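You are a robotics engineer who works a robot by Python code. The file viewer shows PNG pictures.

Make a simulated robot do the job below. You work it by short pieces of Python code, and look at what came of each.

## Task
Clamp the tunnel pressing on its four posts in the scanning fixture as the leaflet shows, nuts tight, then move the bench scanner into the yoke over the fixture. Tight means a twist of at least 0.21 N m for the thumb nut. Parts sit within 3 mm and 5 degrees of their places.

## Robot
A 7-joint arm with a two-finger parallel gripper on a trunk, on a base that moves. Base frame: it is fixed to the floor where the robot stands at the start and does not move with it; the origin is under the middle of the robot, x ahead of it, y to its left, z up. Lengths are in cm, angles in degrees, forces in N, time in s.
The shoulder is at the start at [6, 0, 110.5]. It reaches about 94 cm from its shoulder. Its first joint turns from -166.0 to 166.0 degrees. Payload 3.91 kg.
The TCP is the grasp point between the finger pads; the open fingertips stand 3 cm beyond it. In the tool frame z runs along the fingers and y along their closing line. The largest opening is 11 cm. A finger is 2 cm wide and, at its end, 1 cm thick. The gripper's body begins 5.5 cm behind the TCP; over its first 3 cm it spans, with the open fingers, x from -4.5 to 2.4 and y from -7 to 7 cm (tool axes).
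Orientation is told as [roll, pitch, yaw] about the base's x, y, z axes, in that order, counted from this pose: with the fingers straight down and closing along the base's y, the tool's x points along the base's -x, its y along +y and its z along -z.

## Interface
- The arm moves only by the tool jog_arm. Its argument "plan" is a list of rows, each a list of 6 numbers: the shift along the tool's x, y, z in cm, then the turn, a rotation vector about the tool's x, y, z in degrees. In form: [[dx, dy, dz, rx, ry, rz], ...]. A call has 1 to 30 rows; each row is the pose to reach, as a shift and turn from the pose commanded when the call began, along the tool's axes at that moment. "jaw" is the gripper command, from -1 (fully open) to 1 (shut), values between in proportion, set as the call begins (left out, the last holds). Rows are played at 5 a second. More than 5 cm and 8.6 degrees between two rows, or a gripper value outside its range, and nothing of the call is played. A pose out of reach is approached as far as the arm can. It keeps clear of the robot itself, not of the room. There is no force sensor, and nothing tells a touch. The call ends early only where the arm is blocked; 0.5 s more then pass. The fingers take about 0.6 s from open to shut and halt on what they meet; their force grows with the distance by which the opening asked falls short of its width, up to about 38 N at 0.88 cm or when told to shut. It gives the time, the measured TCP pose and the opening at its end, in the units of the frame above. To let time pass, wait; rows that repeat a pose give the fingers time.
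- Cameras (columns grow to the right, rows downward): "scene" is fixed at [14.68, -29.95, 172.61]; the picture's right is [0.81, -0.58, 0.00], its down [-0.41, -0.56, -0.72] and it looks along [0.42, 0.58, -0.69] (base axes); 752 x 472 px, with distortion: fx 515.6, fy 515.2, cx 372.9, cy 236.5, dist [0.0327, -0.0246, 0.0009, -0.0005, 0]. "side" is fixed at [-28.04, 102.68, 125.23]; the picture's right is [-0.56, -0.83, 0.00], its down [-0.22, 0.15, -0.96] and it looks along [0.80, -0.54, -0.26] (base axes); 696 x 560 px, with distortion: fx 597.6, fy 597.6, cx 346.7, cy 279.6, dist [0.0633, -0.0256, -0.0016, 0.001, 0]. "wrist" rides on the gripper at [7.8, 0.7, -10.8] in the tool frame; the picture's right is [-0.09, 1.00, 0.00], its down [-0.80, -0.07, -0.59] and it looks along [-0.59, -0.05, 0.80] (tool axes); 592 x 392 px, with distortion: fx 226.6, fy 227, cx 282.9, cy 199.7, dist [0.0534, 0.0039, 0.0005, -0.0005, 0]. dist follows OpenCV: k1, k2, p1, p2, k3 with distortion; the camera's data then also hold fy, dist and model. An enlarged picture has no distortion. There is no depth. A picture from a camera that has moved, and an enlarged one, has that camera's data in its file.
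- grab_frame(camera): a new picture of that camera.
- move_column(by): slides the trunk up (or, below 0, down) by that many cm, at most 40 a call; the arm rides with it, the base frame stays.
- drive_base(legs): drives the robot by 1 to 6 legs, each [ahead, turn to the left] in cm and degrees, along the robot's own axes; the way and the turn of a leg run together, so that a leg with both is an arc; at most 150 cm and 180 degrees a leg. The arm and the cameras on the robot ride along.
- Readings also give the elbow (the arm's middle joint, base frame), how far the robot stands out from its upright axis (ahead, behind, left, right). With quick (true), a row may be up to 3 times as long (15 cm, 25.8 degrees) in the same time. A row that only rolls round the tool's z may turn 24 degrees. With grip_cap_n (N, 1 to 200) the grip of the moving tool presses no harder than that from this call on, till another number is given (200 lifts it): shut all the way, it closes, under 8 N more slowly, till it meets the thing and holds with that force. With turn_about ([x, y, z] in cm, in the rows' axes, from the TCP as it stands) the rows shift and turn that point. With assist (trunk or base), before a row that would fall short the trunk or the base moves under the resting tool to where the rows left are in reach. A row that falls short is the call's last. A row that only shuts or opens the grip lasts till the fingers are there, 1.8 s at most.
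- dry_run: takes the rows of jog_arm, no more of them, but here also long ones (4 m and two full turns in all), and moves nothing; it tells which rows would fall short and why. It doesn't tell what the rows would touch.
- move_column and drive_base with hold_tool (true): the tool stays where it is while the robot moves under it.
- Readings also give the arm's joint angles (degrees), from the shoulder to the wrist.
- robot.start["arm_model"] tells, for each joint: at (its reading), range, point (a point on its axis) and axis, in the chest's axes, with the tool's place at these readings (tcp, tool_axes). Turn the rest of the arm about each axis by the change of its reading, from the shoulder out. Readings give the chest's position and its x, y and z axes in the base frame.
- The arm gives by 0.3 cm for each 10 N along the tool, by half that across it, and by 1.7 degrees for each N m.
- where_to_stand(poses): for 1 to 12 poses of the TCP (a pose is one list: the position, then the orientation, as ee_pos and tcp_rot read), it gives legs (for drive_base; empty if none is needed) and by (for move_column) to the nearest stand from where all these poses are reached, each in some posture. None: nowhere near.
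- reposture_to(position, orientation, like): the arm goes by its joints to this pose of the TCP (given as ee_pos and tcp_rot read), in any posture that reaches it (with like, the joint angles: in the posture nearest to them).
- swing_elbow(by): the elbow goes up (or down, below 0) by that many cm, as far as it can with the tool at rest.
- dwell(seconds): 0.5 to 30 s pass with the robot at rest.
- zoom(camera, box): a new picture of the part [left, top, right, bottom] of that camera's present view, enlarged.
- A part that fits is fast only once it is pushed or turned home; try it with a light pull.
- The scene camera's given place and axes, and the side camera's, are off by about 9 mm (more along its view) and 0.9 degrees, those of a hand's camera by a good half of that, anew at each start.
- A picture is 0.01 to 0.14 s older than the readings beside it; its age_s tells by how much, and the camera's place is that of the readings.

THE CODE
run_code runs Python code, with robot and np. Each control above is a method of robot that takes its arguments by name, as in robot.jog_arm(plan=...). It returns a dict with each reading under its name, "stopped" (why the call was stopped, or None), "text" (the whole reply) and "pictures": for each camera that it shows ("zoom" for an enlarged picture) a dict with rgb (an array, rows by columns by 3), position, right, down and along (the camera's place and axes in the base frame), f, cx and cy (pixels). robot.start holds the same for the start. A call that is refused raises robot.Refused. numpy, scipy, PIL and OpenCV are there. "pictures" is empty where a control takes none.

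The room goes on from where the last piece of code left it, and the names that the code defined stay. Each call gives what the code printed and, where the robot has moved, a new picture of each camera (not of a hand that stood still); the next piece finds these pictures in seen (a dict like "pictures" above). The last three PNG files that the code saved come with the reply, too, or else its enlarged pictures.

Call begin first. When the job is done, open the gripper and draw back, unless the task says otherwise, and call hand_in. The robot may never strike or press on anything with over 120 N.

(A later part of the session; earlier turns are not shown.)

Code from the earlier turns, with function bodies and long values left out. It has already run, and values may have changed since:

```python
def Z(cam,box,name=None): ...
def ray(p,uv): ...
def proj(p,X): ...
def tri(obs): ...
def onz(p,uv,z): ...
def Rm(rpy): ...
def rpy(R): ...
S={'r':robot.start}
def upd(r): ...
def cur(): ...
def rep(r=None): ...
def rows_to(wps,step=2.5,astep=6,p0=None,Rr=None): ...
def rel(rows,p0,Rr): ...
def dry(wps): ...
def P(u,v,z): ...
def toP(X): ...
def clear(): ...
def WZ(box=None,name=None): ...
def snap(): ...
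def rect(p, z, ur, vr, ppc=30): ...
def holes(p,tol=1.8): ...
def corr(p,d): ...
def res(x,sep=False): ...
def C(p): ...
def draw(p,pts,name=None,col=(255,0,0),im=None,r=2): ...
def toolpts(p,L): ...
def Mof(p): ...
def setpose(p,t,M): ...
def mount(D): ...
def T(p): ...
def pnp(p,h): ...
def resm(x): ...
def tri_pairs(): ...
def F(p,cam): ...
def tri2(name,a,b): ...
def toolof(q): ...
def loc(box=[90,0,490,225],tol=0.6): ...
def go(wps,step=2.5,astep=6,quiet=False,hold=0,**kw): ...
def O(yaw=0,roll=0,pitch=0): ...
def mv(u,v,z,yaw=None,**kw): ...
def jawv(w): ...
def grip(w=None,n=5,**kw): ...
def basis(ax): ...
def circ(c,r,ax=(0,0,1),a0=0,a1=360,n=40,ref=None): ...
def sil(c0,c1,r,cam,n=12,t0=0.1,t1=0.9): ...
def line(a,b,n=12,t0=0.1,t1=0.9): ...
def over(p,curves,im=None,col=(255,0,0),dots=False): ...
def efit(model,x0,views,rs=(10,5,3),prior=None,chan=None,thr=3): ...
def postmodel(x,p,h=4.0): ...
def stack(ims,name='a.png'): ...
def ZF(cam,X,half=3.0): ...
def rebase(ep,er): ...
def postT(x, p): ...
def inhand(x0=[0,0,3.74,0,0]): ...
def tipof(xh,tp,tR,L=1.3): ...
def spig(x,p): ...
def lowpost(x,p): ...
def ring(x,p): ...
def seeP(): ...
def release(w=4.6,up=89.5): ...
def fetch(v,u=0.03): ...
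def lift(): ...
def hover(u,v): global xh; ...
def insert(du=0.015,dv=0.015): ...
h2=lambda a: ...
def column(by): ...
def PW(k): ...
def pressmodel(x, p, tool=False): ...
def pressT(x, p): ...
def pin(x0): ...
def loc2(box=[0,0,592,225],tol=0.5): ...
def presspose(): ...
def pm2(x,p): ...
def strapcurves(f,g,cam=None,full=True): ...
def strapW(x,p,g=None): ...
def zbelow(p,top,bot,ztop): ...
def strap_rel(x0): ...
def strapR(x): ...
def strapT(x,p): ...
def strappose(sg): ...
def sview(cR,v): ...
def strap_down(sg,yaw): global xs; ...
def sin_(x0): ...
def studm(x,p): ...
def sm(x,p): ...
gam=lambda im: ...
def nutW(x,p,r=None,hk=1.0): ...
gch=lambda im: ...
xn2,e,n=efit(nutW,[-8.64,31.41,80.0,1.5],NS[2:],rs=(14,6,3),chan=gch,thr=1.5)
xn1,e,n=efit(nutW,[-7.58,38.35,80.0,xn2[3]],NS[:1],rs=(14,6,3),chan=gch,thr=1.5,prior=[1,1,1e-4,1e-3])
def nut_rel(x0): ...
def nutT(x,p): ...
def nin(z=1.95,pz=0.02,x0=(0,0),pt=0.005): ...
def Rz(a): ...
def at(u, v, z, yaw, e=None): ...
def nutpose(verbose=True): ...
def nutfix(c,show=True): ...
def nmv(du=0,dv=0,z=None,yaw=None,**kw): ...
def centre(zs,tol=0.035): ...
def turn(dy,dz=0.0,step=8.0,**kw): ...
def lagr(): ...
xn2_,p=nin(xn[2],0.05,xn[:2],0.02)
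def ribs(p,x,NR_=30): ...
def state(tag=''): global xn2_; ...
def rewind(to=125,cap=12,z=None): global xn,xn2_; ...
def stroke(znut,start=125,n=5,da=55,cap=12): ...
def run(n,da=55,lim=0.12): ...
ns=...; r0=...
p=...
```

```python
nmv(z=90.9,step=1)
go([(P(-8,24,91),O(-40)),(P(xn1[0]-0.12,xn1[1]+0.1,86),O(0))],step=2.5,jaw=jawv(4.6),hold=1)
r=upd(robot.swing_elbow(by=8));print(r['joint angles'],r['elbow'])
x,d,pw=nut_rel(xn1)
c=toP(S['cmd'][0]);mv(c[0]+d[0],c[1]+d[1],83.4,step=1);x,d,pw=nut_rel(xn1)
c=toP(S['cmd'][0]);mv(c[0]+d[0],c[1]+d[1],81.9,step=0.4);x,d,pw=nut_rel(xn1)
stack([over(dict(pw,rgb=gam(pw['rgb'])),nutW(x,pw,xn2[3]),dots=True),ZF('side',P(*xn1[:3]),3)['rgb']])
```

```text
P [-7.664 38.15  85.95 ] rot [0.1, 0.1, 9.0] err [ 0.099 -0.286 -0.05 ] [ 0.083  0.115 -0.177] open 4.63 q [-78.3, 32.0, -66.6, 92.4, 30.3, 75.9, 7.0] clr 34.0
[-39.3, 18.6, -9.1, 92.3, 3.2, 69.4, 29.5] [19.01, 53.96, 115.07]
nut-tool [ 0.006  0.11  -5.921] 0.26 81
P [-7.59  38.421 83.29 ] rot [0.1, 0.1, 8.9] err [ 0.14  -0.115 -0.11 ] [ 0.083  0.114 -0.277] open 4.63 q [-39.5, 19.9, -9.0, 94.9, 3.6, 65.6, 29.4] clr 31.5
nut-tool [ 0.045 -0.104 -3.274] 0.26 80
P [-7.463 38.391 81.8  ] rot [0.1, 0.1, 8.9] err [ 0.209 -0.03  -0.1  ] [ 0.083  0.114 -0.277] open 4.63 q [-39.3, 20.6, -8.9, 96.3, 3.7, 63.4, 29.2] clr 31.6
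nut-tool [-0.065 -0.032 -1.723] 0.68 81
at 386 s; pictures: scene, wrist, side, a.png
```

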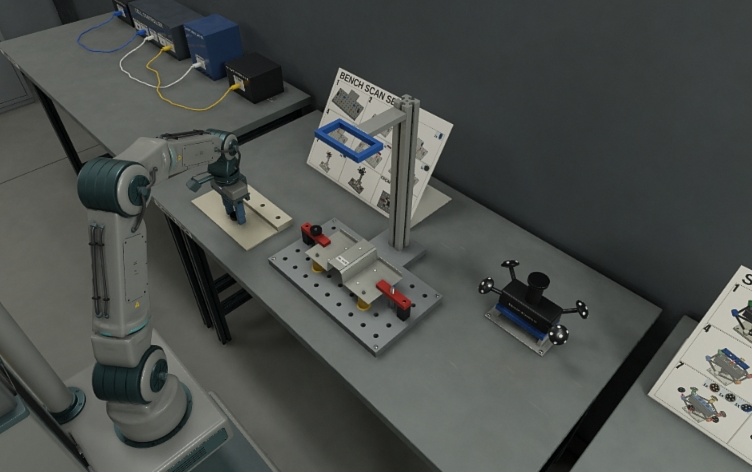

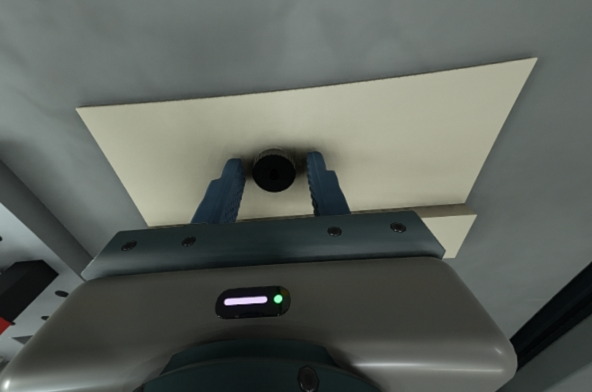

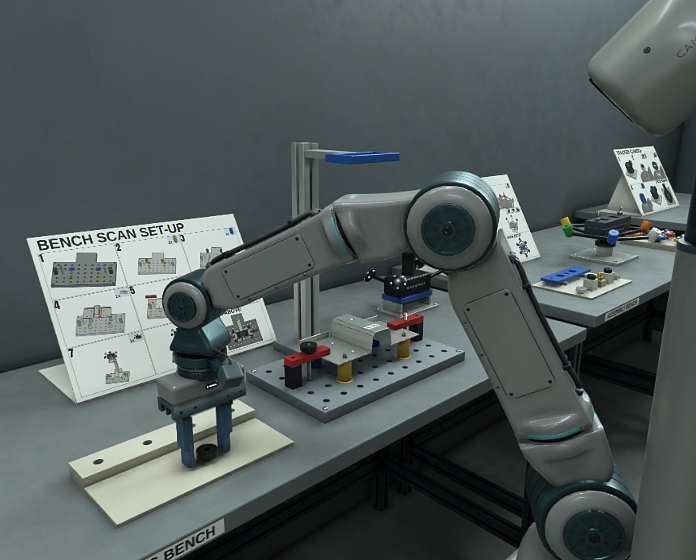

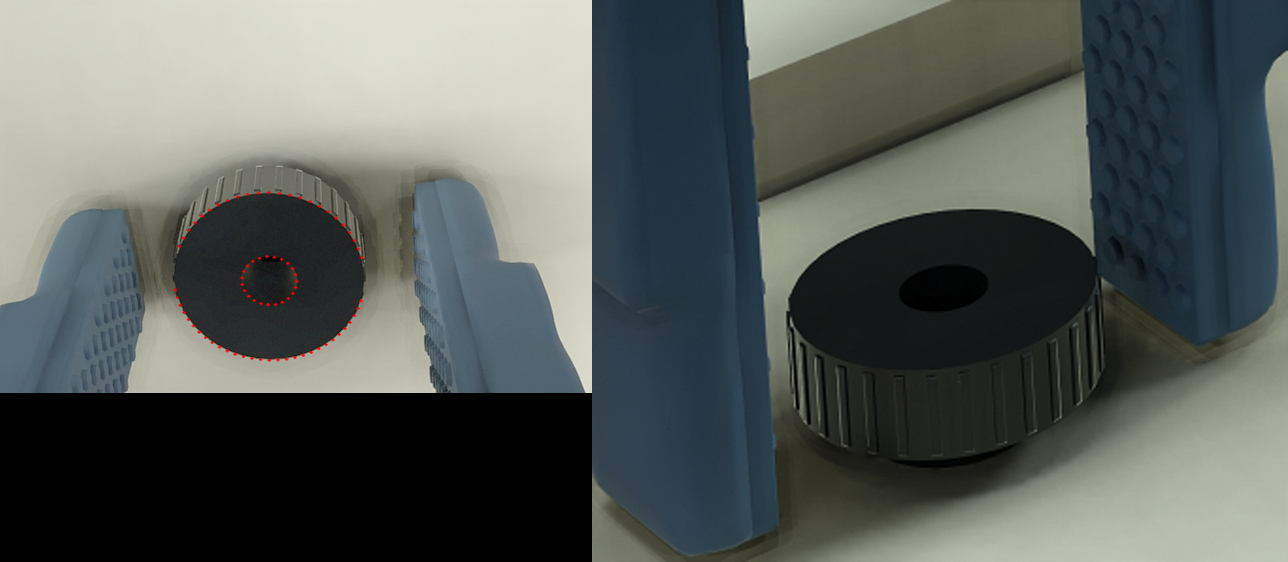

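```python
c=toP(S['cmd'][0]);mv(c[0],c[1],81.97,quiet=True)
grip(n=6,grip_cap_n=20)
mv(c[0],c[1],85,step=0.8,quiet=True);mv(-11,28,91,0,quiet=True)
xn,p=nin(1.88)
N=dict(u=-0.15,v=-12.88,z=90.9,yaw=95.0,sv=-13.0)
go([(P(-12,5,91.2),O(20)),(P(-11,-13,91.2),O(80)),at(N['u'],N['v'],91.1,95,xn),at(N['u'],N['v'],90.9,95,xn)],step=2.5,astep=7,hold=1)
xn,p=nin(xn[2],0.02,xn[:2])
centre([90.8,90.7,90.6])
c,q=nutpose();vs,vc=nutfix(c)
stack([over(dict(v,rgb=gam(v['rgb'])),nutW(c,v,1.493)+sil(P(0,-13,85.3),P(0,-13,87.4),0.4,v['position']),dots=True) for v in (vs,vc)])
```

```text
P [-7.599 38.423 81.9  ] rot [0.1, 0.0, 8.9] err [ 0.069 -0.02  -0.07 ] [ 0.099  0.016 -0.277] open 2.91 q [-39.3, 20.5, -8.9, 96.3, 3.7, 63.5, 29.2] clr 31.9
nut in hand [0.033 0.    1.881 0.    0.002] 0.25 81
P [  0.003 -13.089  90.77 ] rot [-0.2, 0.0, 104.0] err [ 0.192 -0.214 -0.13 ] [ 0.049 -0.194 -0.177] open 2.91 q [8.9, 28.6, -27.8, 72.0, 13.0, 82.4, -130.6] clr 7.0
nut in hand [0.033 0.    1.871 0.003 0.002] 0.28 83
9 tool [  0.045 -13.119  90.78 ] cmd [ -0.152 -12.847  90.9  ] nut top [  0.049 -13.15   88.909] tilt [-0.048 -0.045] yaw lag -0.17
10 tool [ -0.117 -12.93   90.679] cmd [ -0.191 -12.727  90.8  ] nut top [ -0.113 -12.964  88.808] tilt [-0.044  0.034] yaw lag -0.18
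9 tool [  0.039 -12.98   90.621] cmd [ -0.101 -12.755  90.7  ] nut top [  0.043 -13.012  88.75 ] tilt [-0.064 -0.011] yaw lag -0.21
10 tool [ -0.001 -13.008  90.476] cmd [ -0.135 -12.746  90.6  ] nut top [  0.004 -13.039  88.605] tilt [-0.078 -0.039] yaw lag -0.23
at 399 s; pictures: scene, wrist, side, a.png
```

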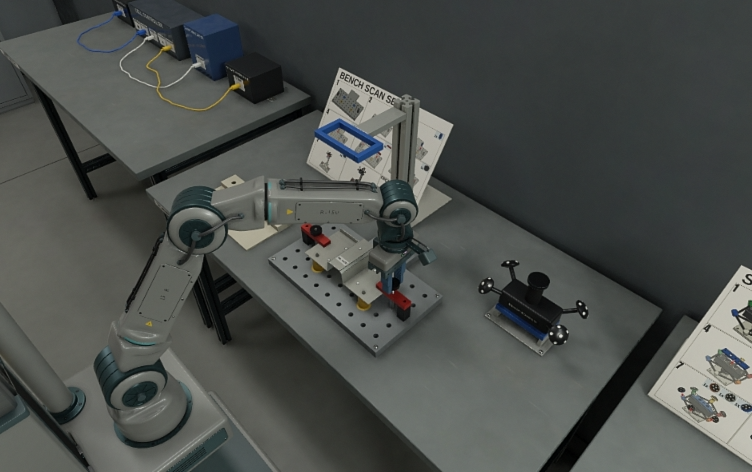

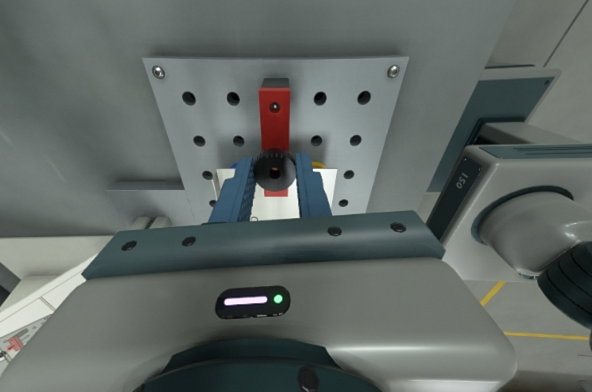

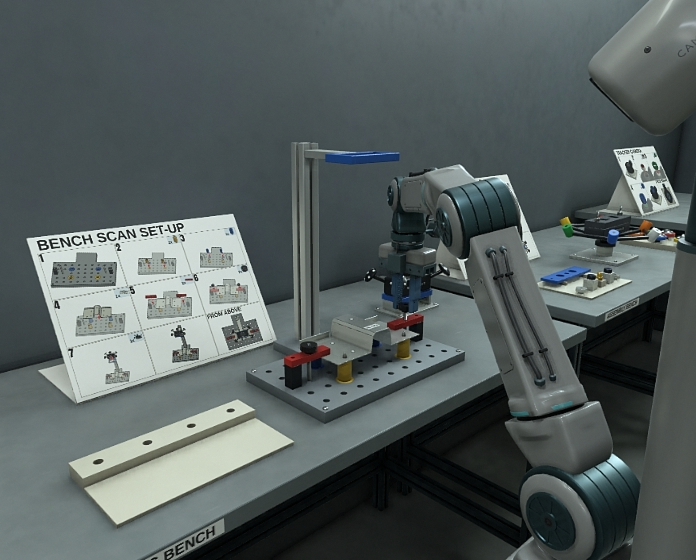

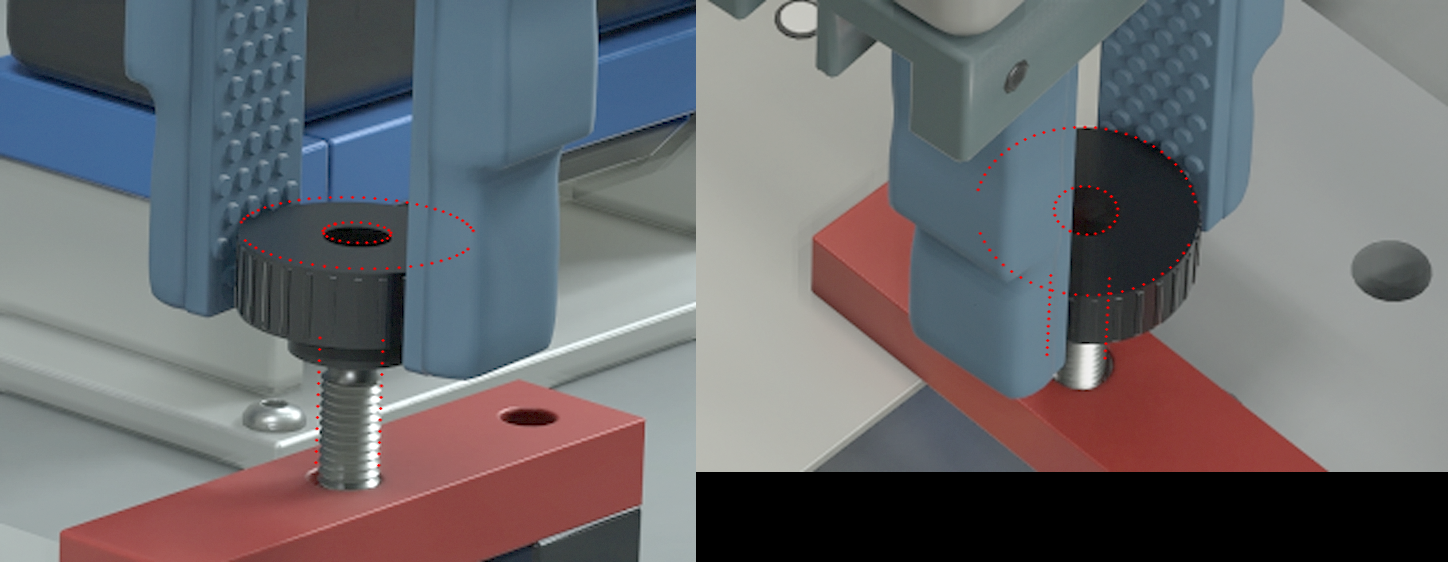

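```python
N['v']+=0.02
for z in (90.35,90.1,89.85,89.6,89.4,89.25,89.1):
    nmv(z=z,step=0.2);c,q=nutpose()
    if toolof(q)[0][2]-z>0.03: print('contact');break
xn2_,p=nin(xn[2],0.05,xn[:2],0.02)
vs,vc=nutfix(c)
stack([gam(p['rgb'])]+[over(dict(v,rgb=gam(v['rgb'])),nutW(c,v,1.493),dots=True) for v in (vs,)])
```

```text
11 tool [ -0.029 -12.921  90.216] cmd [ -0.135 -12.726  90.35 ] nut top [ -0.025 -12.954  88.344] tilt [-0.064  0.009] yaw lag -0.21
11 tool [  0.021 -12.932  89.962] cmd [ -0.135 -12.726  90.1  ] nut top [  0.024 -12.967  88.09 ] tilt [-0.015  0.053] yaw lag -0.19
11 tool [  0.022 -12.942  89.779] cmd [ -0.135 -12.726  89.85 ] nut top [  0.027 -12.975  87.908] tilt [-0.072  0.   ] yaw lag -0.21
11 tool [ -0.025 -12.893  89.481] cmd [ -0.135 -12.726  89.6  ] nut top [ -0.022 -12.925  87.61 ] tilt [-0.036 -0.033] yaw lag -0.21
11 tool [ -0.024 -12.934  89.25 ] cmd [ -0.135 -12.726  89.4  ] nut top [ -0.021 -12.965  87.379] tilt [-0.02  -0.051] yaw lag -0.25
11 tool [ -0.027 -12.935  89.251] cmd [ -0.135 -12.726  89.25 ] nut top [ -0.023 -12.966  87.379] tilt [-0.058 -0.042] yaw lag -0.25
11 tool [ -0.025 -12.934  89.25 ] cmd [ -0.135 -12.726  89.1  ] nut top [ -0.021 -12.965  87.378] tilt [-0.052 -0.034] yaw lag -0.23
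contact
nut in hand [ 0.067 -0.     1.883 -0.002  0.002] 0.27 79
at 403 s; pictures: scene, wrist, side, a.png
```

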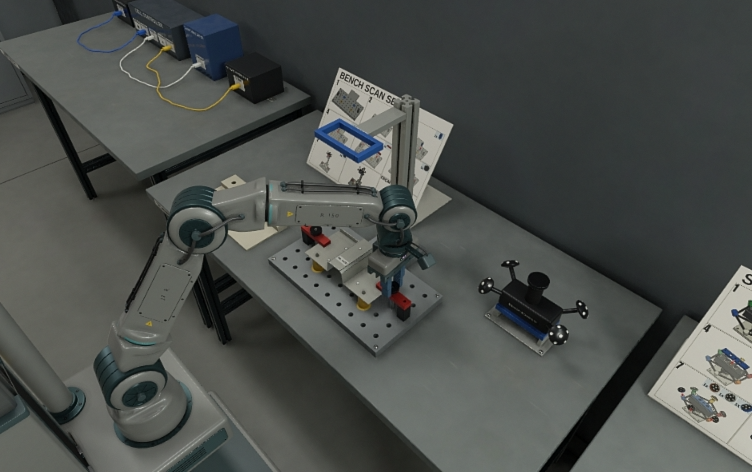

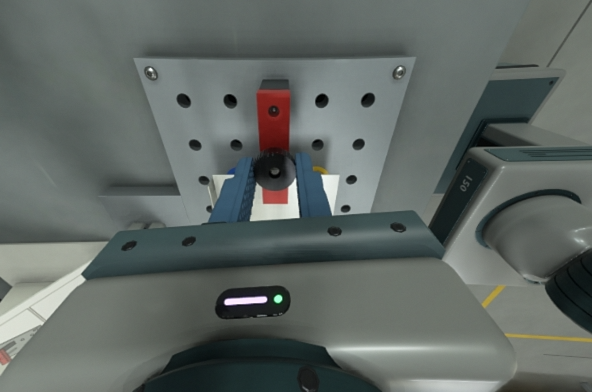

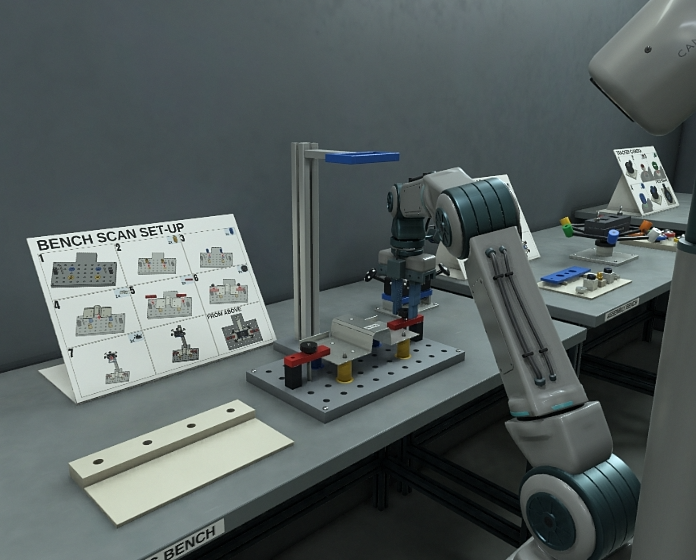

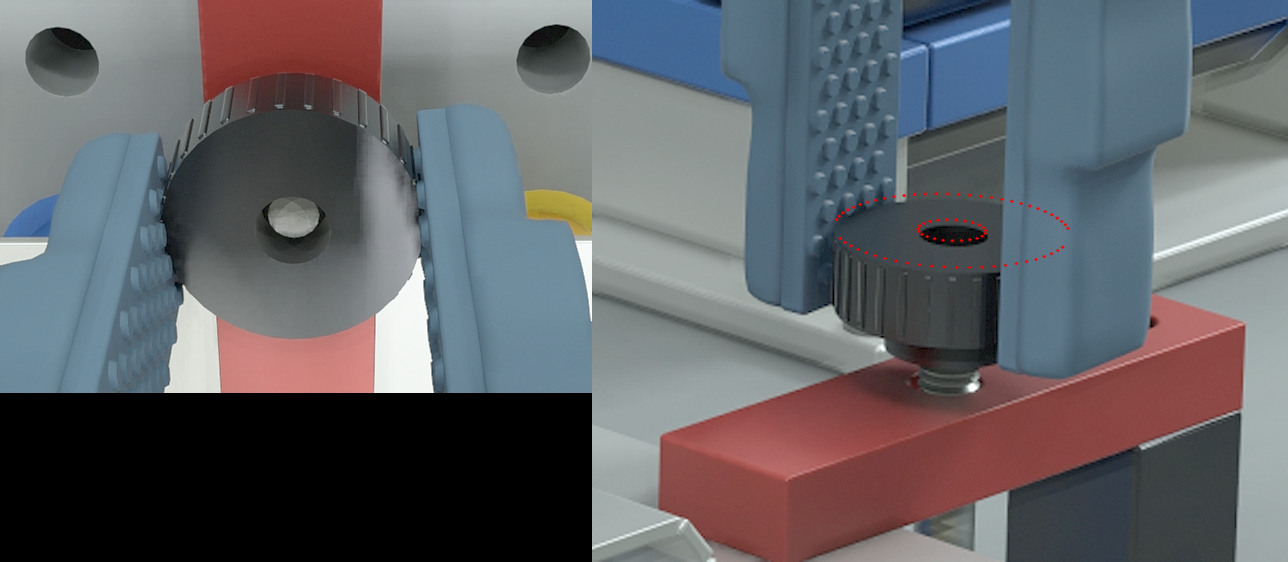

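```python
xn=xn2_.copy();N['v']-=0.03;N['z']=89.15
s_,p=run(5,55,0.4);print(S['r']['elbow'],clear())
z0=N['z'];nmv(z=z0+0.35);tp,lag,p=state('pull');nmv(z=z0+0.12)
stack([gam(p['rgb'])])
```

```text
yaw 40.0 tool [  0.039 -12.931  89.221] cmdz 89.13 nut [ -0.001 -12.974  87.331] inh [ 0.061 -0.002  1.891] lag 0.22 (0.22) rib 0.5 q3,q7 -38.5 -80.1 op 2.92
 yaw -15.0 tool [  0.055 -12.984  89.194] cmdz 89.11 nut [  0.018 -12.98   87.29 ] inh [ 0.048 -0.003  1.904] lag -0.02 (-0.18) rib 1.0 q3,q7 -50.2 -29.6 op 2.92
 yaw -70.0 tool [  0.03  -13.038  89.184] cmdz 89.09 nut [  0.016 -12.979  87.335] inh [0.068 0.002 1.848] lag 0.00 (0.12) rib 1.7 q3,q7 -63.3 19.6 op 2.92
 yaw -125.0 tool [ -0.011 -13.037  89.18 ] cmdz 89.07 nut [  0.018 -12.998  87.32 ] inh [0.053 0.001 1.86 ] lag 0.06 (0.02) rib 1.3 q3,q7 -73.5 69.6 op 2.92
 yaw -180.0 tool [ -0.061 -13.009  89.117] cmdz 89.05 nut [ -0.006 -13.013  87.261] inh [0.049 0.001 1.855] lag 0.05 (0.02) rib 1.8 q3,q7 -83.9 119.7 op 2.92
[36.86, 50.96, 104.12] 8.8
pull yaw -180.0 tool [ -0.054 -13.012  89.117] cmdz 89.40 nut [ -0.002 -13.012  87.261] inh [ 0.049 -0.001  1.855] lag -0.01 (0.02) rib 1.8 q3,q7 -83.9 119.8 op 2.92
at 412 s; pictures: scene, wrist, side, a.png
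```

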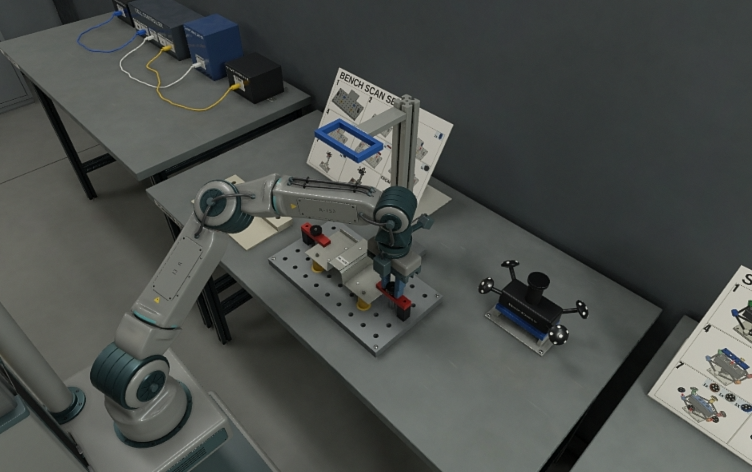

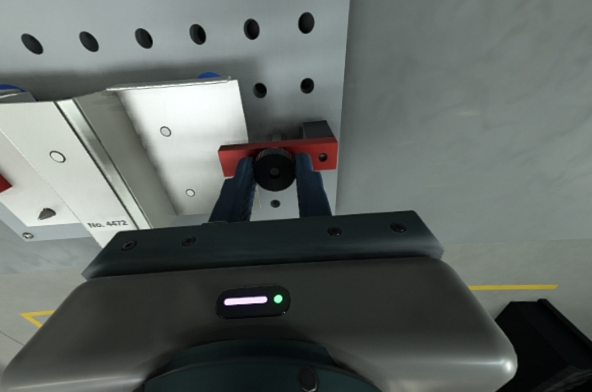

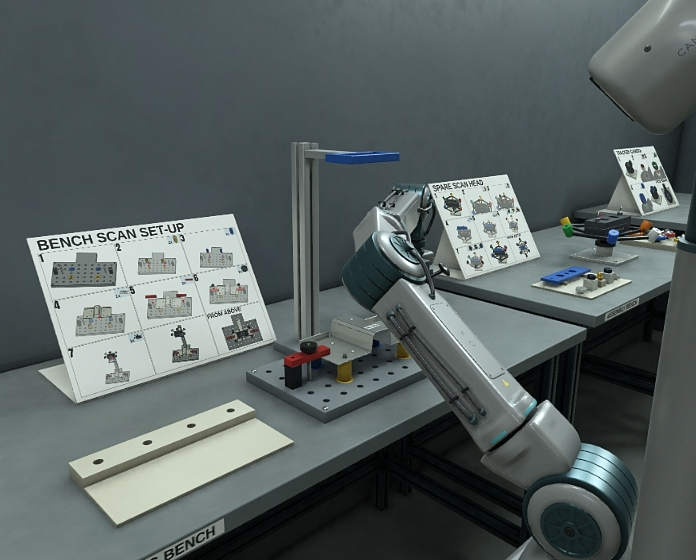

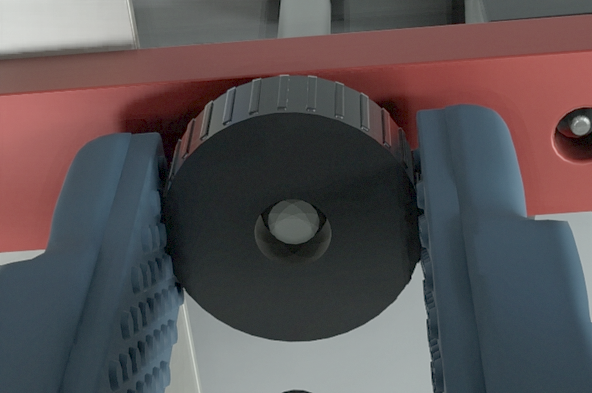

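```python
zn=87.25
for i in range(4):
    rewind(95,12,z=zn+1.92);state('gripped');s_,p=run(3,275/3,0.35);zn-=0.096
    if s_: break
stack([gam(p['rgb']),gam(ZF('scene',P(0,-13,86.3),2.4)['rgb'])])
```

```text
off [0.025 0.003] elbow [29.21, 40.9, 112.47]
gripped yaw 95.0 tool [ -0.011 -13.008  89.084] cmdz 89.17 nut [ -0.012 -12.985  87.258] inh [-0.017 -0.003  1.825] lag -0.07 (-0.08) rib 0.7 q3,q7 -27.0 -130.8 op 2.86
 yaw 3.3 tool [ -0.027 -12.986  89.031] cmdz 89.14 nut [  0.011 -12.988  87.209] inh [-0.024 -0.005  1.822] lag -0.05 (0.09) rib 0.9 q3,q7 -46.7 -46.5 op 2.86
 yaw -88.3 tool [ -0.005 -12.962  89.023] cmdz 89.11 nut [  0.005 -12.998  87.21 ] inh [-0.029  0.002  1.813] lag -0.16 (-0.14) rib 1.4 q3,q7 -66.3 36.7 op 2.86
 yaw -180.0 tool [  0.037 -13.007  88.984] cmdz 89.07 nut [ -0.004 -13.013  87.163] inh [-0.041  0.002  1.821] lag -0.08 (-0.08) rib 1.8 q3,q7 -84.0 119.8 op 2.86
off [-0.001  0.03 ] elbow [29.53, 40.78, 112.05]
gripped yaw 95.0 tool [ -0.006 -13.031  88.905] cmdz 89.07 nut [ -0.009 -12.982  87.148] inh [-0.041 -0.003  1.757] lag -0.21 (-0.18) rib 0.6 q3,q7 -27.8 -131.0 op 2.88
 yaw 3.3 tool [  0.013 -12.997  88.868] cmdz 89.04 nut [  0.02  -12.992  87.104] inh [ 0.001 -0.005  1.764] lag -0.12 (-0.31) rib -1.7 q3,q7 -47.6 -46.9 op 2.87
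 yaw -88.3 tool [  0.005 -12.996  88.868] cmdz 89.01 nut [  0.012 -12.994  87.122] inh [0.005 0.003 1.746] lag -0.15 (-0.24) rib -2.7 q3,q7 -66.7 36.4 op 2.87
 yaw -180.0 tool [  0.014 -13.009  88.842] cmdz 88.98 nut [ -0.012 -13.012  87.069] inh [-0.024  0.001  1.773] lag -0.09 (0.02) rib -3.3 q3,q7 -84.3 119.5 op 2.87
off [0.025 0.048] elbow [29.08, 40.99, 112.2]
gripped yaw 95.0 tool [ -0.011 -13.06   88.85 ] cmdz 88.98 nut [ -0.015 -12.97   87.047] inh [-0.081 -0.002  1.804] lag -0.02 (-0.08) rib -4.4 q3,q7 -26.9 -130.9 op 2.9
 yaw 3.3 tool [  0.014 -12.979  88.841] cmdz 88.95 nut [  0.015 -12.979  87.024] inh [ 0.005 -0.002  1.817] lag -0.14 (-0.11) rib 3.6 q3,q7 -46.9 -46.5 op 2.87
 yaw -88.3 tool [  0.006 -12.987  88.856] cmdz 88.91 nut [  0.012 -12.988  87.047] inh [0.001 0.003 1.809] lag -0.36 (-0.44) rib 2.8 q3,q7 -66.2 36.9 op 2.9
 yaw -180.0 tool [  0.026 -13.007  88.841] cmdz 88.88 nut [ -0.007 -13.016  86.975] inh [-0.036  0.004  1.866] lag -0.18 (-0.18) rib 2.5 q3,q7 -84.1 119.9 op 2.84
off [ 0.057 -0.009] elbow [29.36, 41.18, 112.42]
gripped yaw 95.0 tool [ -0.022 -12.969  88.749] cmdz 88.88 nut [ -0.014 -12.981  86.97 ] inh [ 0.015 -0.004  1.779] lag 0.01 (0.02) rib 1.5 q3,q7 -28.3 -131.4 op 2.89
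 yaw 3.3 tool [ -0.061 -12.978  88.715] cmdz 88.85 nut [  0.019 -12.974  86.925] inh [-0.072 -0.002  1.79 ] lag -0.19 (-0.11) rib -2.5 q3,q7 -47.3 -46.9 op 2.89
 yaw -88.3 tool [ -0.016 -12.915  88.702] cmdz 88.82 nut [  0.003 -12.984  86.948] inh [-0.067  0.006  1.754] lag -0.41 (-0.54) rib -3.2 q3,q7 -66.9 36.5 op 2.89
 yaw -180.0 tool [  0.073 -13.01   88.671] cmdz 88.79 nut [ -0.004 -13.017  86.884] inh [-0.085  0.005  1.786] lag -0.18 (-0.08) rib -3.5 q3,q7 -83.6 120.0 op 2.89
at 475 s; pictures: scene, wrist, side, a.png
```

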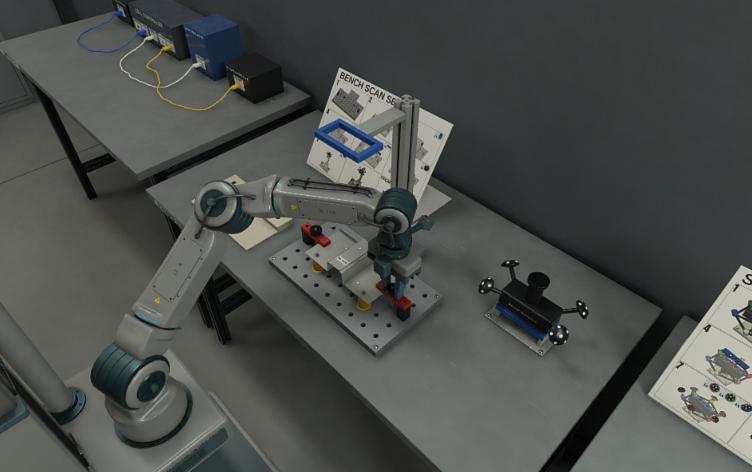

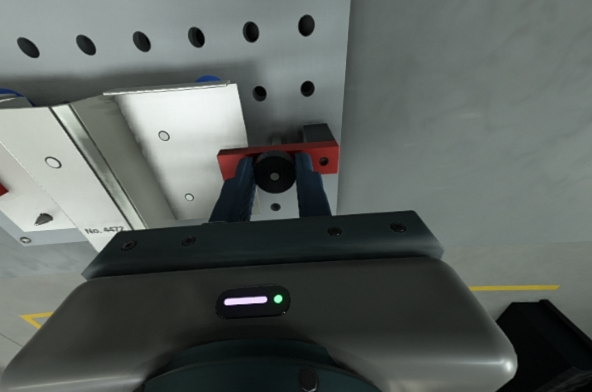

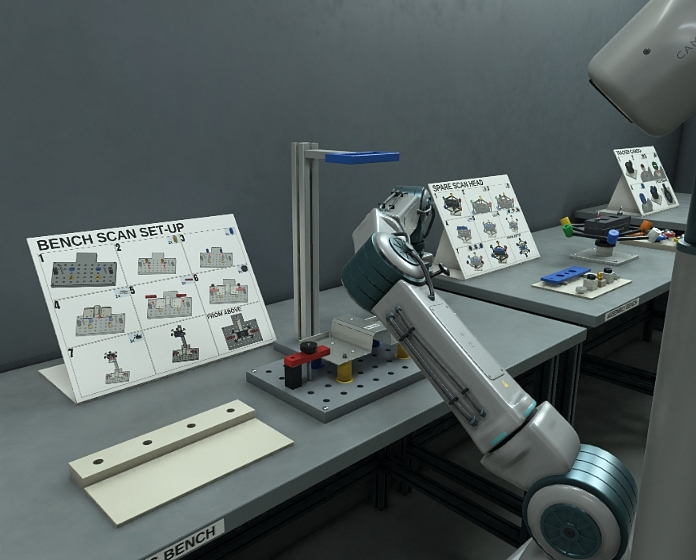

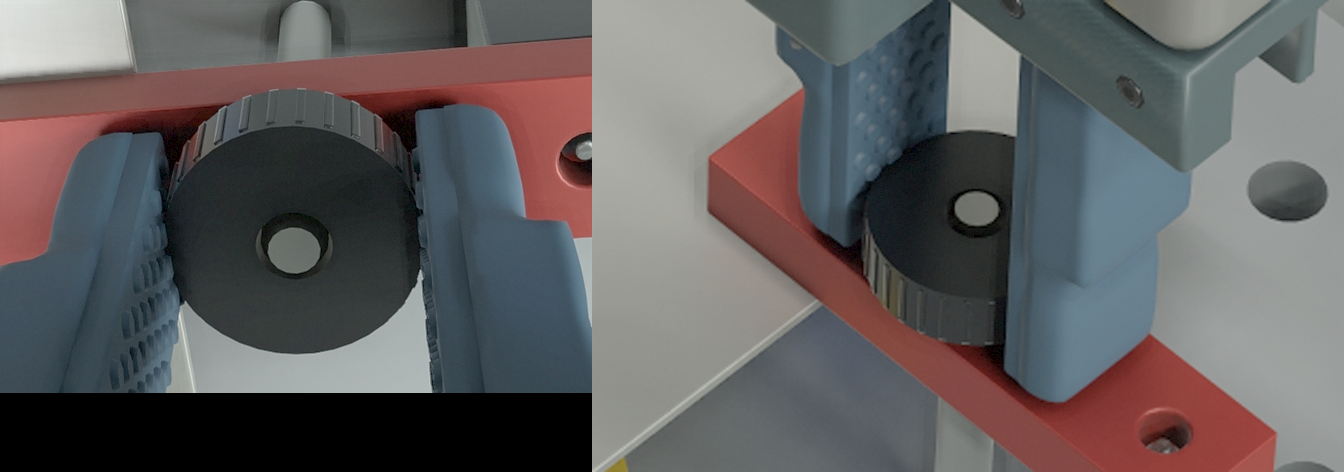

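```python
def tighten(maxsteps=45,coarse=12):
    tp,lag,p=state('gripped');r0=ribs(p,xn2_)[0];ns=0;da=coarse
    for k in range(maxsteps):
        if S['r']['joint angles'][6]>125: print('end of stroke');return False,p
        turn(-da,-0.125*da/360);tp,lag,p=state();r1=ribs(p,xn2_)[0]
        if da==3 and lag>0.3: ns+=abs((r1-r0+6)%12-6)>1.6
        r0=r1
        if lag>0.22: da=3
        if lag>1.15 or ns>=2: return True,p
    return False,p
rewind(95,18,z=88.82);ok,p=tighten(60,10);print(ok)
stack([gam(p['rgb']),gam(ZF('scene',P(0,-13,86.3),2.4)['rgb'])])
```

```text
off [0.002 0.016] elbow [29.61, 41.08, 111.73]
gripped yaw 95.0 tool [ -0.007 -13.014  88.682] cmdz 88.82 nut [ -0.017 -12.991  86.884] inh [-0.019  0.002  1.798] lag -0.10 (-0.18) rib -4.3 q3,q7 -27.6 -130.9 op 2.84
 yaw 85.0 tool [ -0.013 -13.006  88.675] cmdz 88.82 nut [ -0.016 -12.984  86.881] inh [-0.018  0.     1.794] lag -0.22 (-0.18) rib -4.8 q3,q7 -29.3 -121.4 op 2.84
 yaw 75.0 tool [ -0.003 -13.     88.673] cmdz 88.81 nut [ -0.007 -12.98   86.882] inh [-0.016  0.002  1.791] lag -0.14 (-0.18) rib -4.9 q3,q7 -30.9 -112.1 op 2.84
 yaw 65.0 tool [  0.003 -12.996  88.667] cmdz 88.81 nut [  0.003 -12.976  86.872] inh [-0.016  0.     1.795] lag 0.17 (0.02) rib -4.6 q3,q7 -32.5 -102.9 op 2.84
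 yaw 55.0 tool [ -0.014 -12.991  88.66 ] cmdz 88.81 nut [ -0.006 -12.978  86.862] inh [-0.011 -0.004  1.798] lag -0.16 (-0.18) rib -5.2 q3,q7 -36.2 -94.0 op 2.84
 yaw 45.0 tool [ -0.013 -12.994  88.673] cmdz 88.80 nut [  0.002 -12.976  86.871] inh [-0.022 -0.002  1.803] lag -0.04 (-0.08) rib 5.1 q3,q7 -37.9 -84.8 op 2.83
 yaw 35.0 tool [ -0.023 -12.989  88.67 ] cmdz 88.80 nut [ -0.002 -12.971  86.863] inh [-0.023 -0.     1.808] lag -0.17 (-0.08) rib 5.0 q3,q7 -39.6 -75.3 op 2.83
 yaw 25.0 tool [ -0.015 -12.986  88.662] cmdz 88.80 nut [  0.013 -12.973  86.848] inh [-0.027 -0.002  1.814] lag 0.08 (0.12) rib 5.2 q3,q7 -41.3 -66.3 op 2.83
 yaw 15.0 tool [ -0.024 -12.985  88.657] cmdz 88.79 nut [  0.015 -12.973  86.832] inh [-0.035 -0.001  1.826] lag -0.02 (0.02) rib 5.3 q3,q7 -44.9 -57.7 op 2.83
 yaw 5.0 tool [ -0.015 -12.972  88.661] cmdz 88.79 nut [  0.028 -12.972  86.83 ] inh [-0.039 -0.003  1.831] lag 0.15 (0.02) rib 5.1 q3,q7 -46.6 -48.4 op 2.83
 yaw -5.0 tool [ -0.03  -12.974  88.652] cmdz 88.79 nut [  0.023 -12.983  86.821] inh [-0.045 -0.003  1.832] lag 0.33 (0.32) rib 4.7 q3,q7 -48.4 -39.3 op 2.83
 yaw -8.0 tool [ -0.019 -12.981  88.662] cmdz 88.78 nut [  0.019 -12.987  86.833] inh [-0.037 -0.002  1.829] lag 0.12 (0.12) rib 4.3 q3,q7 -48.9 -36.3 op 2.83
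 yaw -11.0 tool [ -0.03  -12.977  88.677] cmdz 88.78 nut [  0.014 -12.984  86.846] inh [-0.043 -0.001  1.831] lag 0.46 (0.42) rib 4.1 q3,q7 -49.4 -33.8 op 2.83
 yaw -14.0 tool [ -0.024 -12.976  88.66 ] cmdz 88.78 nut [  0.016 -12.991  86.836] inh [-0.041 -0.003  1.825] lag -0.02 (-0.08) rib 3.9 q3,q7 -50.1 -30.6 op 2.84
 yaw -17.0 tool [ -0.024 -12.957  88.669] cmdz 88.78 nut [  0.018 -12.976  86.84 ] inh [-0.044 -0.002  1.829] lag 0.43 (0.52) rib 3.8 q3,q7 -50.6 -28.2 op 2.84
 yaw -20.0 tool [ -0.015 -12.959  88.687] cmdz 88.78 nut [  0.025 -12.98   86.86 ] inh [-0.045 -0.002  1.828] lag 0.30 (0.22) rib 3.8 q3,q7 -51.1 -25.3 op 2.84
 yaw -23.0 tool [ -0.018 -12.956  88.686] cmdz 88.78 nut [  0.022 -12.972  86.853] inh [-0.043 -0.     1.832] lag 0.09 (0.12) rib 3.2 q3,q7 -51.6 -22.5 op 2.85
 yaw -26.0 tool [ -0.038 -12.974  88.698] cmdz 88.78 nut [  0.014 -12.993  86.855] inh [-0.052 -0.001  1.843] lag 0.54 (0.42) rib 3.0 q3,q7 -52.1 -20.1 op 2.86
 yaw -29.0 tool [ -0.027 -12.962  88.684] cmdz 88.78 nut [  0.027 -12.992  86.836] inh [-0.057 -0.003  1.848] lag 0.10 (0.12) rib 2.9 q3,q7 -54.4 -17.8 op 2.86
 yaw -32.0 tool [ -0.02  -12.965  88.665] cmdz 88.78 nut [  0.035 -13.001  86.819] inh [-0.06  -0.001  1.847] lag 0.46 (0.52) rib 2.7 q3,q7 -55.0 -15.3 op 2.86
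 yaw -35.0 tool [ -0.026 -12.951  88.648] cmdz 88.77 nut [  0.024 -12.992  86.805] inh [-0.061 -0.002  1.843] lag 0.27 (0.32) rib 2.3 q3,q7 -55.5 -12.3 op 2.86
 yaw -38.0 tool [ -0.054 -12.902  88.564] cmdz 88.77 nut [ -0.006 -12.951  86.724] inh [-0.06  -0.003  1.84 ] lag 0.88 (0.32) rib 2.2 q3,q7 -56.1 -9.6 op 2.86
 yaw -41.0 tool [ -0.039 -12.897  88.669] cmdz 88.77 nut [  0.012 -12.951  86.824] inh [-0.064 -0.002  1.845] lag 0.92 (0.72) rib 2.1 q3,q7 -56.6 -7.1 op 2.86
 yaw -44.0 tool [ -0.022 -12.907  88.7  ] cmdz 88.77 nut [  0.013 -12.949  86.873] inh [-0.055 -0.001  1.827] lag 0.67 (0.52) rib 2.0 q3,q7 -57.0 -4.3 op 2.85
 yaw -47.0 tool [ -0.025 -12.924  88.709] cmdz 88.77 nut [  0.015 -12.967  86.879] inh [-0.057  0.     1.829] lag 0.37 (0.22) rib 1.7 q3,q7 -57.6 -1.3 op 2.85
 yaw -50.0 tool [ -0.017 -12.944  88.665] cmdz 88.77 nut [  0.021 -12.993  86.837] inh [-0.059  0.001  1.828] lag 0.36 (0.52) rib 1.5 q3,q7 -58.2 1.4 op 2.85
 yaw -53.0 tool [ -0.032 -12.924  88.666] cmdz 88.77 nut [  0.011 -12.987  86.833] inh [-0.067 -0.     1.834] lag 0.35 (0.32) rib 1.5 q3,q7 -58.8 4.2 op 2.85
 yaw -56.0 tool [ -0.047 -12.929  88.694] cmdz 88.77 nut [ -0.004 -12.981  86.876] inh [-0.063  0.002  1.818] lag 0.42 (0.42) rib 0.9 q3,q7 -59.2 6.9 op 2.85
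 yaw -59.0 tool [ -0.006 -12.926  88.676] cmdz 88.77 nut [  0.028 -12.988  86.856] inh [-0.064  0.001  1.82 ] lag 0.29 (0.52) rib 0.9 q3,q7 -59.8 9.7 op 2.85
 yaw -62.0 tool [ -0.011 -12.924  88.7  ] cmdz 88.77 nut [  0.02  -12.98   86.888] inh [-0.066  0.004  1.811] lag 0.36 (0.32) rib 0.4 q3,q7 -60.2 12.5 op 2.86
 yaw -65.0 tool [ -0.055 -12.877  88.704] cmdz 88.76 nut [ -0.002 -12.956  86.912] inh [-0.103  0.007  1.792] lag 0.12 (0.12) rib -2.6 q3,q7 -60.7 15.4 op 2.91
 yaw -68.0 tool [ -0.042 -12.855  88.706] cmdz 88.76 nut [  0.017 -12.956  86.911] inh [-0.125  0.012  1.795] lag 0.66 (0.52) rib -4.7 q3,q7 -61.2 17.8 op 2.93
 yaw -71.0 tool [ -0.036 -12.842  88.726] cmdz 88.76 nut [  0.013 -12.953  86.924] inh [-0.129  0.007  1.802] lag 0.27 (0.32) rib 4.0 q3,q7 -63.3 20.1 op 2.93
 yaw -74.0 tool [ -0.004 -12.861  88.747] cmdz 88.76 nut [  0.032 -12.965  86.923] inh [-0.121  0.005  1.823] lag 0.31 (0.22) rib 1.2 q3,q7 -63.7 22.8 op 2.93
True
at 502 s; pictures: scene, wrist, side, a.png
```

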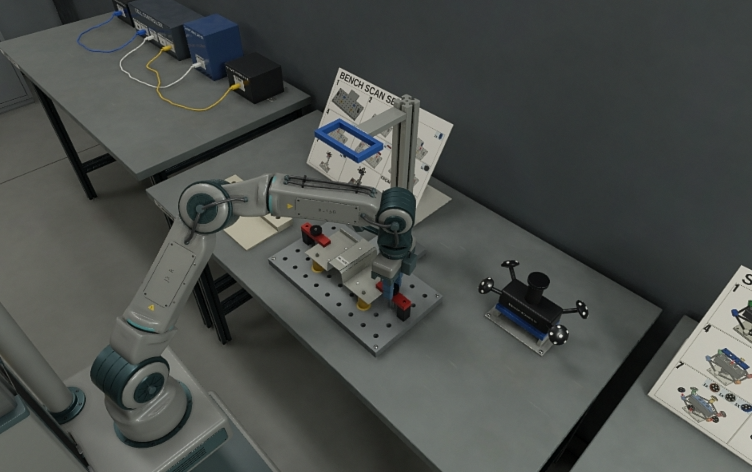

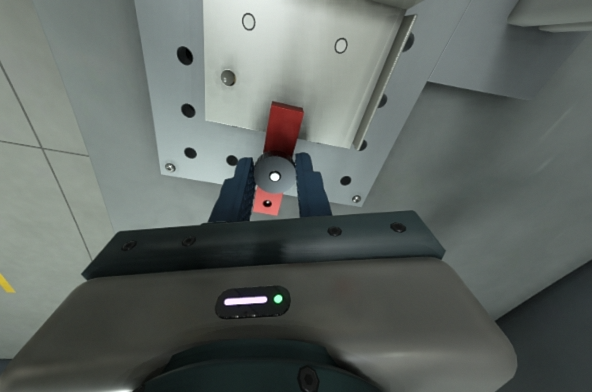

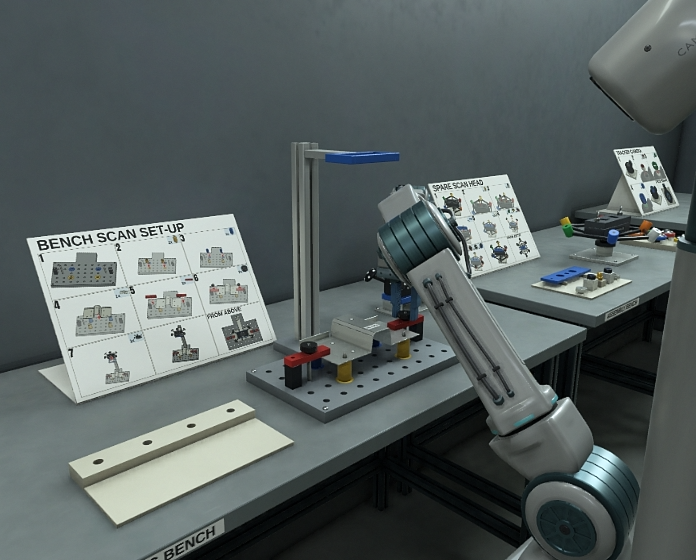

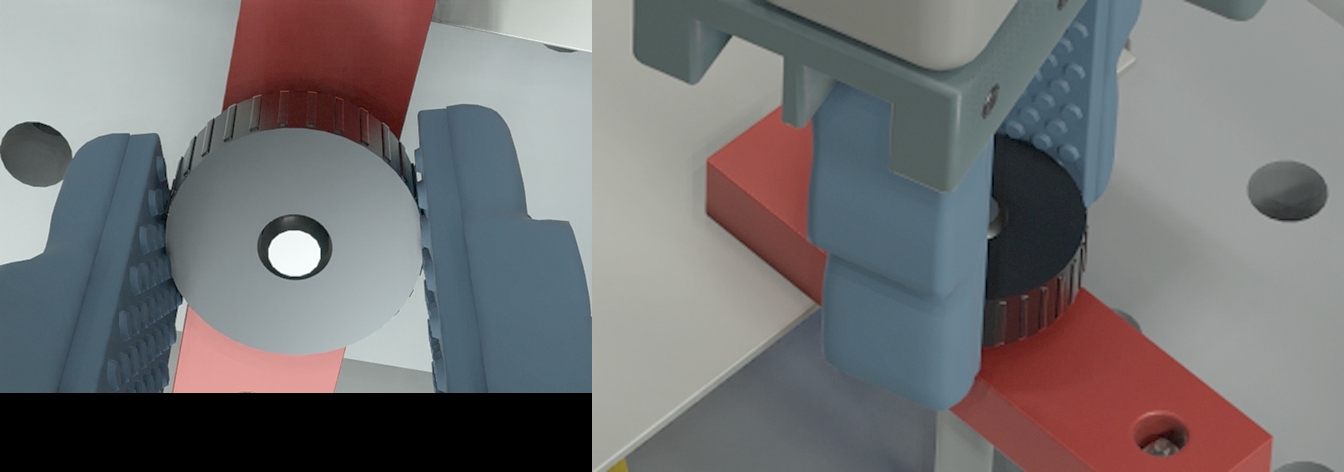

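```python
def final(start,cap=26,nmax=30):
    rewind(start+14,cap,z=88.8) if False else None
    global xn,xn2_
    grip(4.2,n=2,quiet=True);xn=np.array([0,0,1.85,0,0.]);nmv(z=88.8)
    to=start+15;n=int(np.ceil(abs(to-N['yaw'])/20))+1;w=[at(N['u'],N['v'],N['z'],N['yaw']+(to-N['yaw'])*i/n) for i in range(1,n+1)];N['yaw']=to
    go(w,astep=21,quiet=True,hold=1);xn2_=np.array([0,0,1.85,0,0.])
    b=[]
    for k in range(5): turn(-3,0);b.append(state('open')[1])
    base=np.mean(b[1:]);print('baseline',base)
    grip(n=6,quiet=True,grip_cap_n=cap);tp,lag,p=state('gripped');r0=ribs(p,xn2_)[0];L=[];ns=0
    for k in range(nmax):
        turn(-3,0);tp,lag,p=state();r1=ribs(p,xn2_)[0];slip=abs((r1-r0+6)%12-6)>1.6;r0=r1
        if not slip: L.append(lag-base)
        ns=ns+slip if len(L)>3 else 0
        if len(L)>=3 and np.mean(L[-3:])>0.8: print('enough');break
        if ns>=2: print('slips');break
    print('driving lags',np.round(L,2),'twist about',round(np.mean(L[-3:])/1.7,2) if L else None)
    return p
p=final(80)
stack([gam(p['rgb'])])
```

```text
open yaw 92.0 tool [ -0.047 -12.96   88.737] cmdz 88.80 nut [ -0.021 -13.005  86.863] inh [ 0.055 -0.024  1.874] lag -0.08 (-0.08) rib -1.6 q3,q7 -28.3 -128.2 op 4.22
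open yaw 89.0 tool [ -0.04  -12.964  88.733] cmdz 88.80 nut [ -0.012 -13.002  86.859] inh [ 0.045 -0.03   1.873] lag -0.14 (-0.18) rib -4.7 q3,q7 -28.8 -125.3 op 4.22
open yaw 86.0 tool [ -0.034 -12.965  88.722] cmdz 88.80 nut [ -0.004 -12.986  86.853] inh [ 0.023 -0.034  1.869] lag -0.07 (-0.08) rib 4.2 q3,q7 -29.3 -122.6 op 4.22
open yaw 83.0 tool [ -0.044 -12.984  88.718] cmdz 88.80 nut [ -0.005 -12.985  86.855] inh [ 0.    -0.042  1.863] lag -0.12 (-0.18) rib 1.4 q3,q7 -29.8 -119.7 op 4.22
open yaw 80.0 tool [ -0.044 -12.97   88.716] cmdz 88.80 nut [ -0.01  -12.983  86.851] inh [ 0.011 -0.037  1.865] lag -0.13 (-0.28) rib -2.0 q3,q7 -30.3 -116.9 op 4.22
baseline -0.11358256573943493
gripped yaw 80.0 tool [ -0.009 -12.968  88.727] cmdz 88.80 nut [ -0.011 -12.983  86.85 ] inh [0.021 0.001 1.877] lag -0.12 (-0.18) rib -1.9 q3,q7 -30.3 -116.9 op 2.9
 yaw 77.0 tool [ -0.014 -12.982  88.73 ] cmdz 88.80 nut [ -0.011 -12.977  86.848] inh [-0.001 -0.     1.882] lag 0.30 (0.32) rib -4.2 q3,q7 -30.7 -114.5 op 2.89
 yaw 74.0 tool [ -0.021 -12.981  88.729] cmdz 88.80 nut [ -0.02  -12.984  86.849] inh [0.009 0.002 1.88 ] lag 0.13 (0.22) rib 5.0 q3,q7 -31.2 -111.5 op 2.89
 yaw 71.0 tool [ -0.031 -13.031  88.732] cmdz 88.80 nut [ -0.011 -12.979  86.853] inh [-0.049  0.002  1.879] lag 0.29 (0.32) rib 2.3 q3,q7 -31.7 -108.9 op 2.9
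 yaw 68.0 tool [ -0.011 -12.957  88.73 ] cmdz 88.80 nut [ -0.011 -12.983  86.862] inh [ 0.027 -0.003  1.869] lag 0.09 (0.02) rib -0.5 q3,q7 -32.3 -105.7 op 2.9
 yaw 65.0 tool [ -0.012 -12.943  88.731] cmdz 88.80 nut [ -0.016 -12.98   86.851] inh [ 0.041 -0.001  1.879] lag 0.49 (0.32) rib -2.9 q3,q7 -32.7 -103.2 op 2.9
 yaw 62.0 tool [ -0.008 -12.98   88.735] cmdz 88.80 nut [ -0.01  -12.985  86.85 ] inh [0.019 0.    1.884] lag 0.43 (0.32) rib -5.9 q3,q7 -33.1 -100.5 op 2.84
 yaw 59.0 tool [  0.03  -12.922  88.738] cmdz 88.80 nut [  0.01  -12.963  86.838] inh [ 0.045 -0.002  1.899] lag 0.45 (0.42) rib 3.2 q3,q7 -33.8 -97.5 op 2.84
 yaw 56.0 tool [  0.022 -12.948  88.736] cmdz 88.80 nut [  0.005 -12.974  86.83 ] inh [ 0.034 -0.003  1.907] lag 0.53 (0.42) rib 1.6 q3,q7 -34.2 -94.9 op 2.84
 yaw 53.0 tool [  0.003 -12.956  88.734] cmdz 88.80 nut [  0.    -12.968  86.815] inh [ 0.021 -0.004  1.919] lag 0.82 (0.82) rib 0.9 q3,q7 -36.9 -93.3 op 2.84
 yaw 50.0 tool [ -0.005 -12.959  88.733] cmdz 88.80 nut [ -0.002 -12.97   86.814] inh [ 0.019 -0.005  1.919] lag 1.04 (0.82) rib 0.7 q3,q7 -37.4 -90.5 op 2.83
enough
driving lags [0.65 0.94 1.15] twist about 0.54
at 517 s; pictures: scene, wrist, side, a.png
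```

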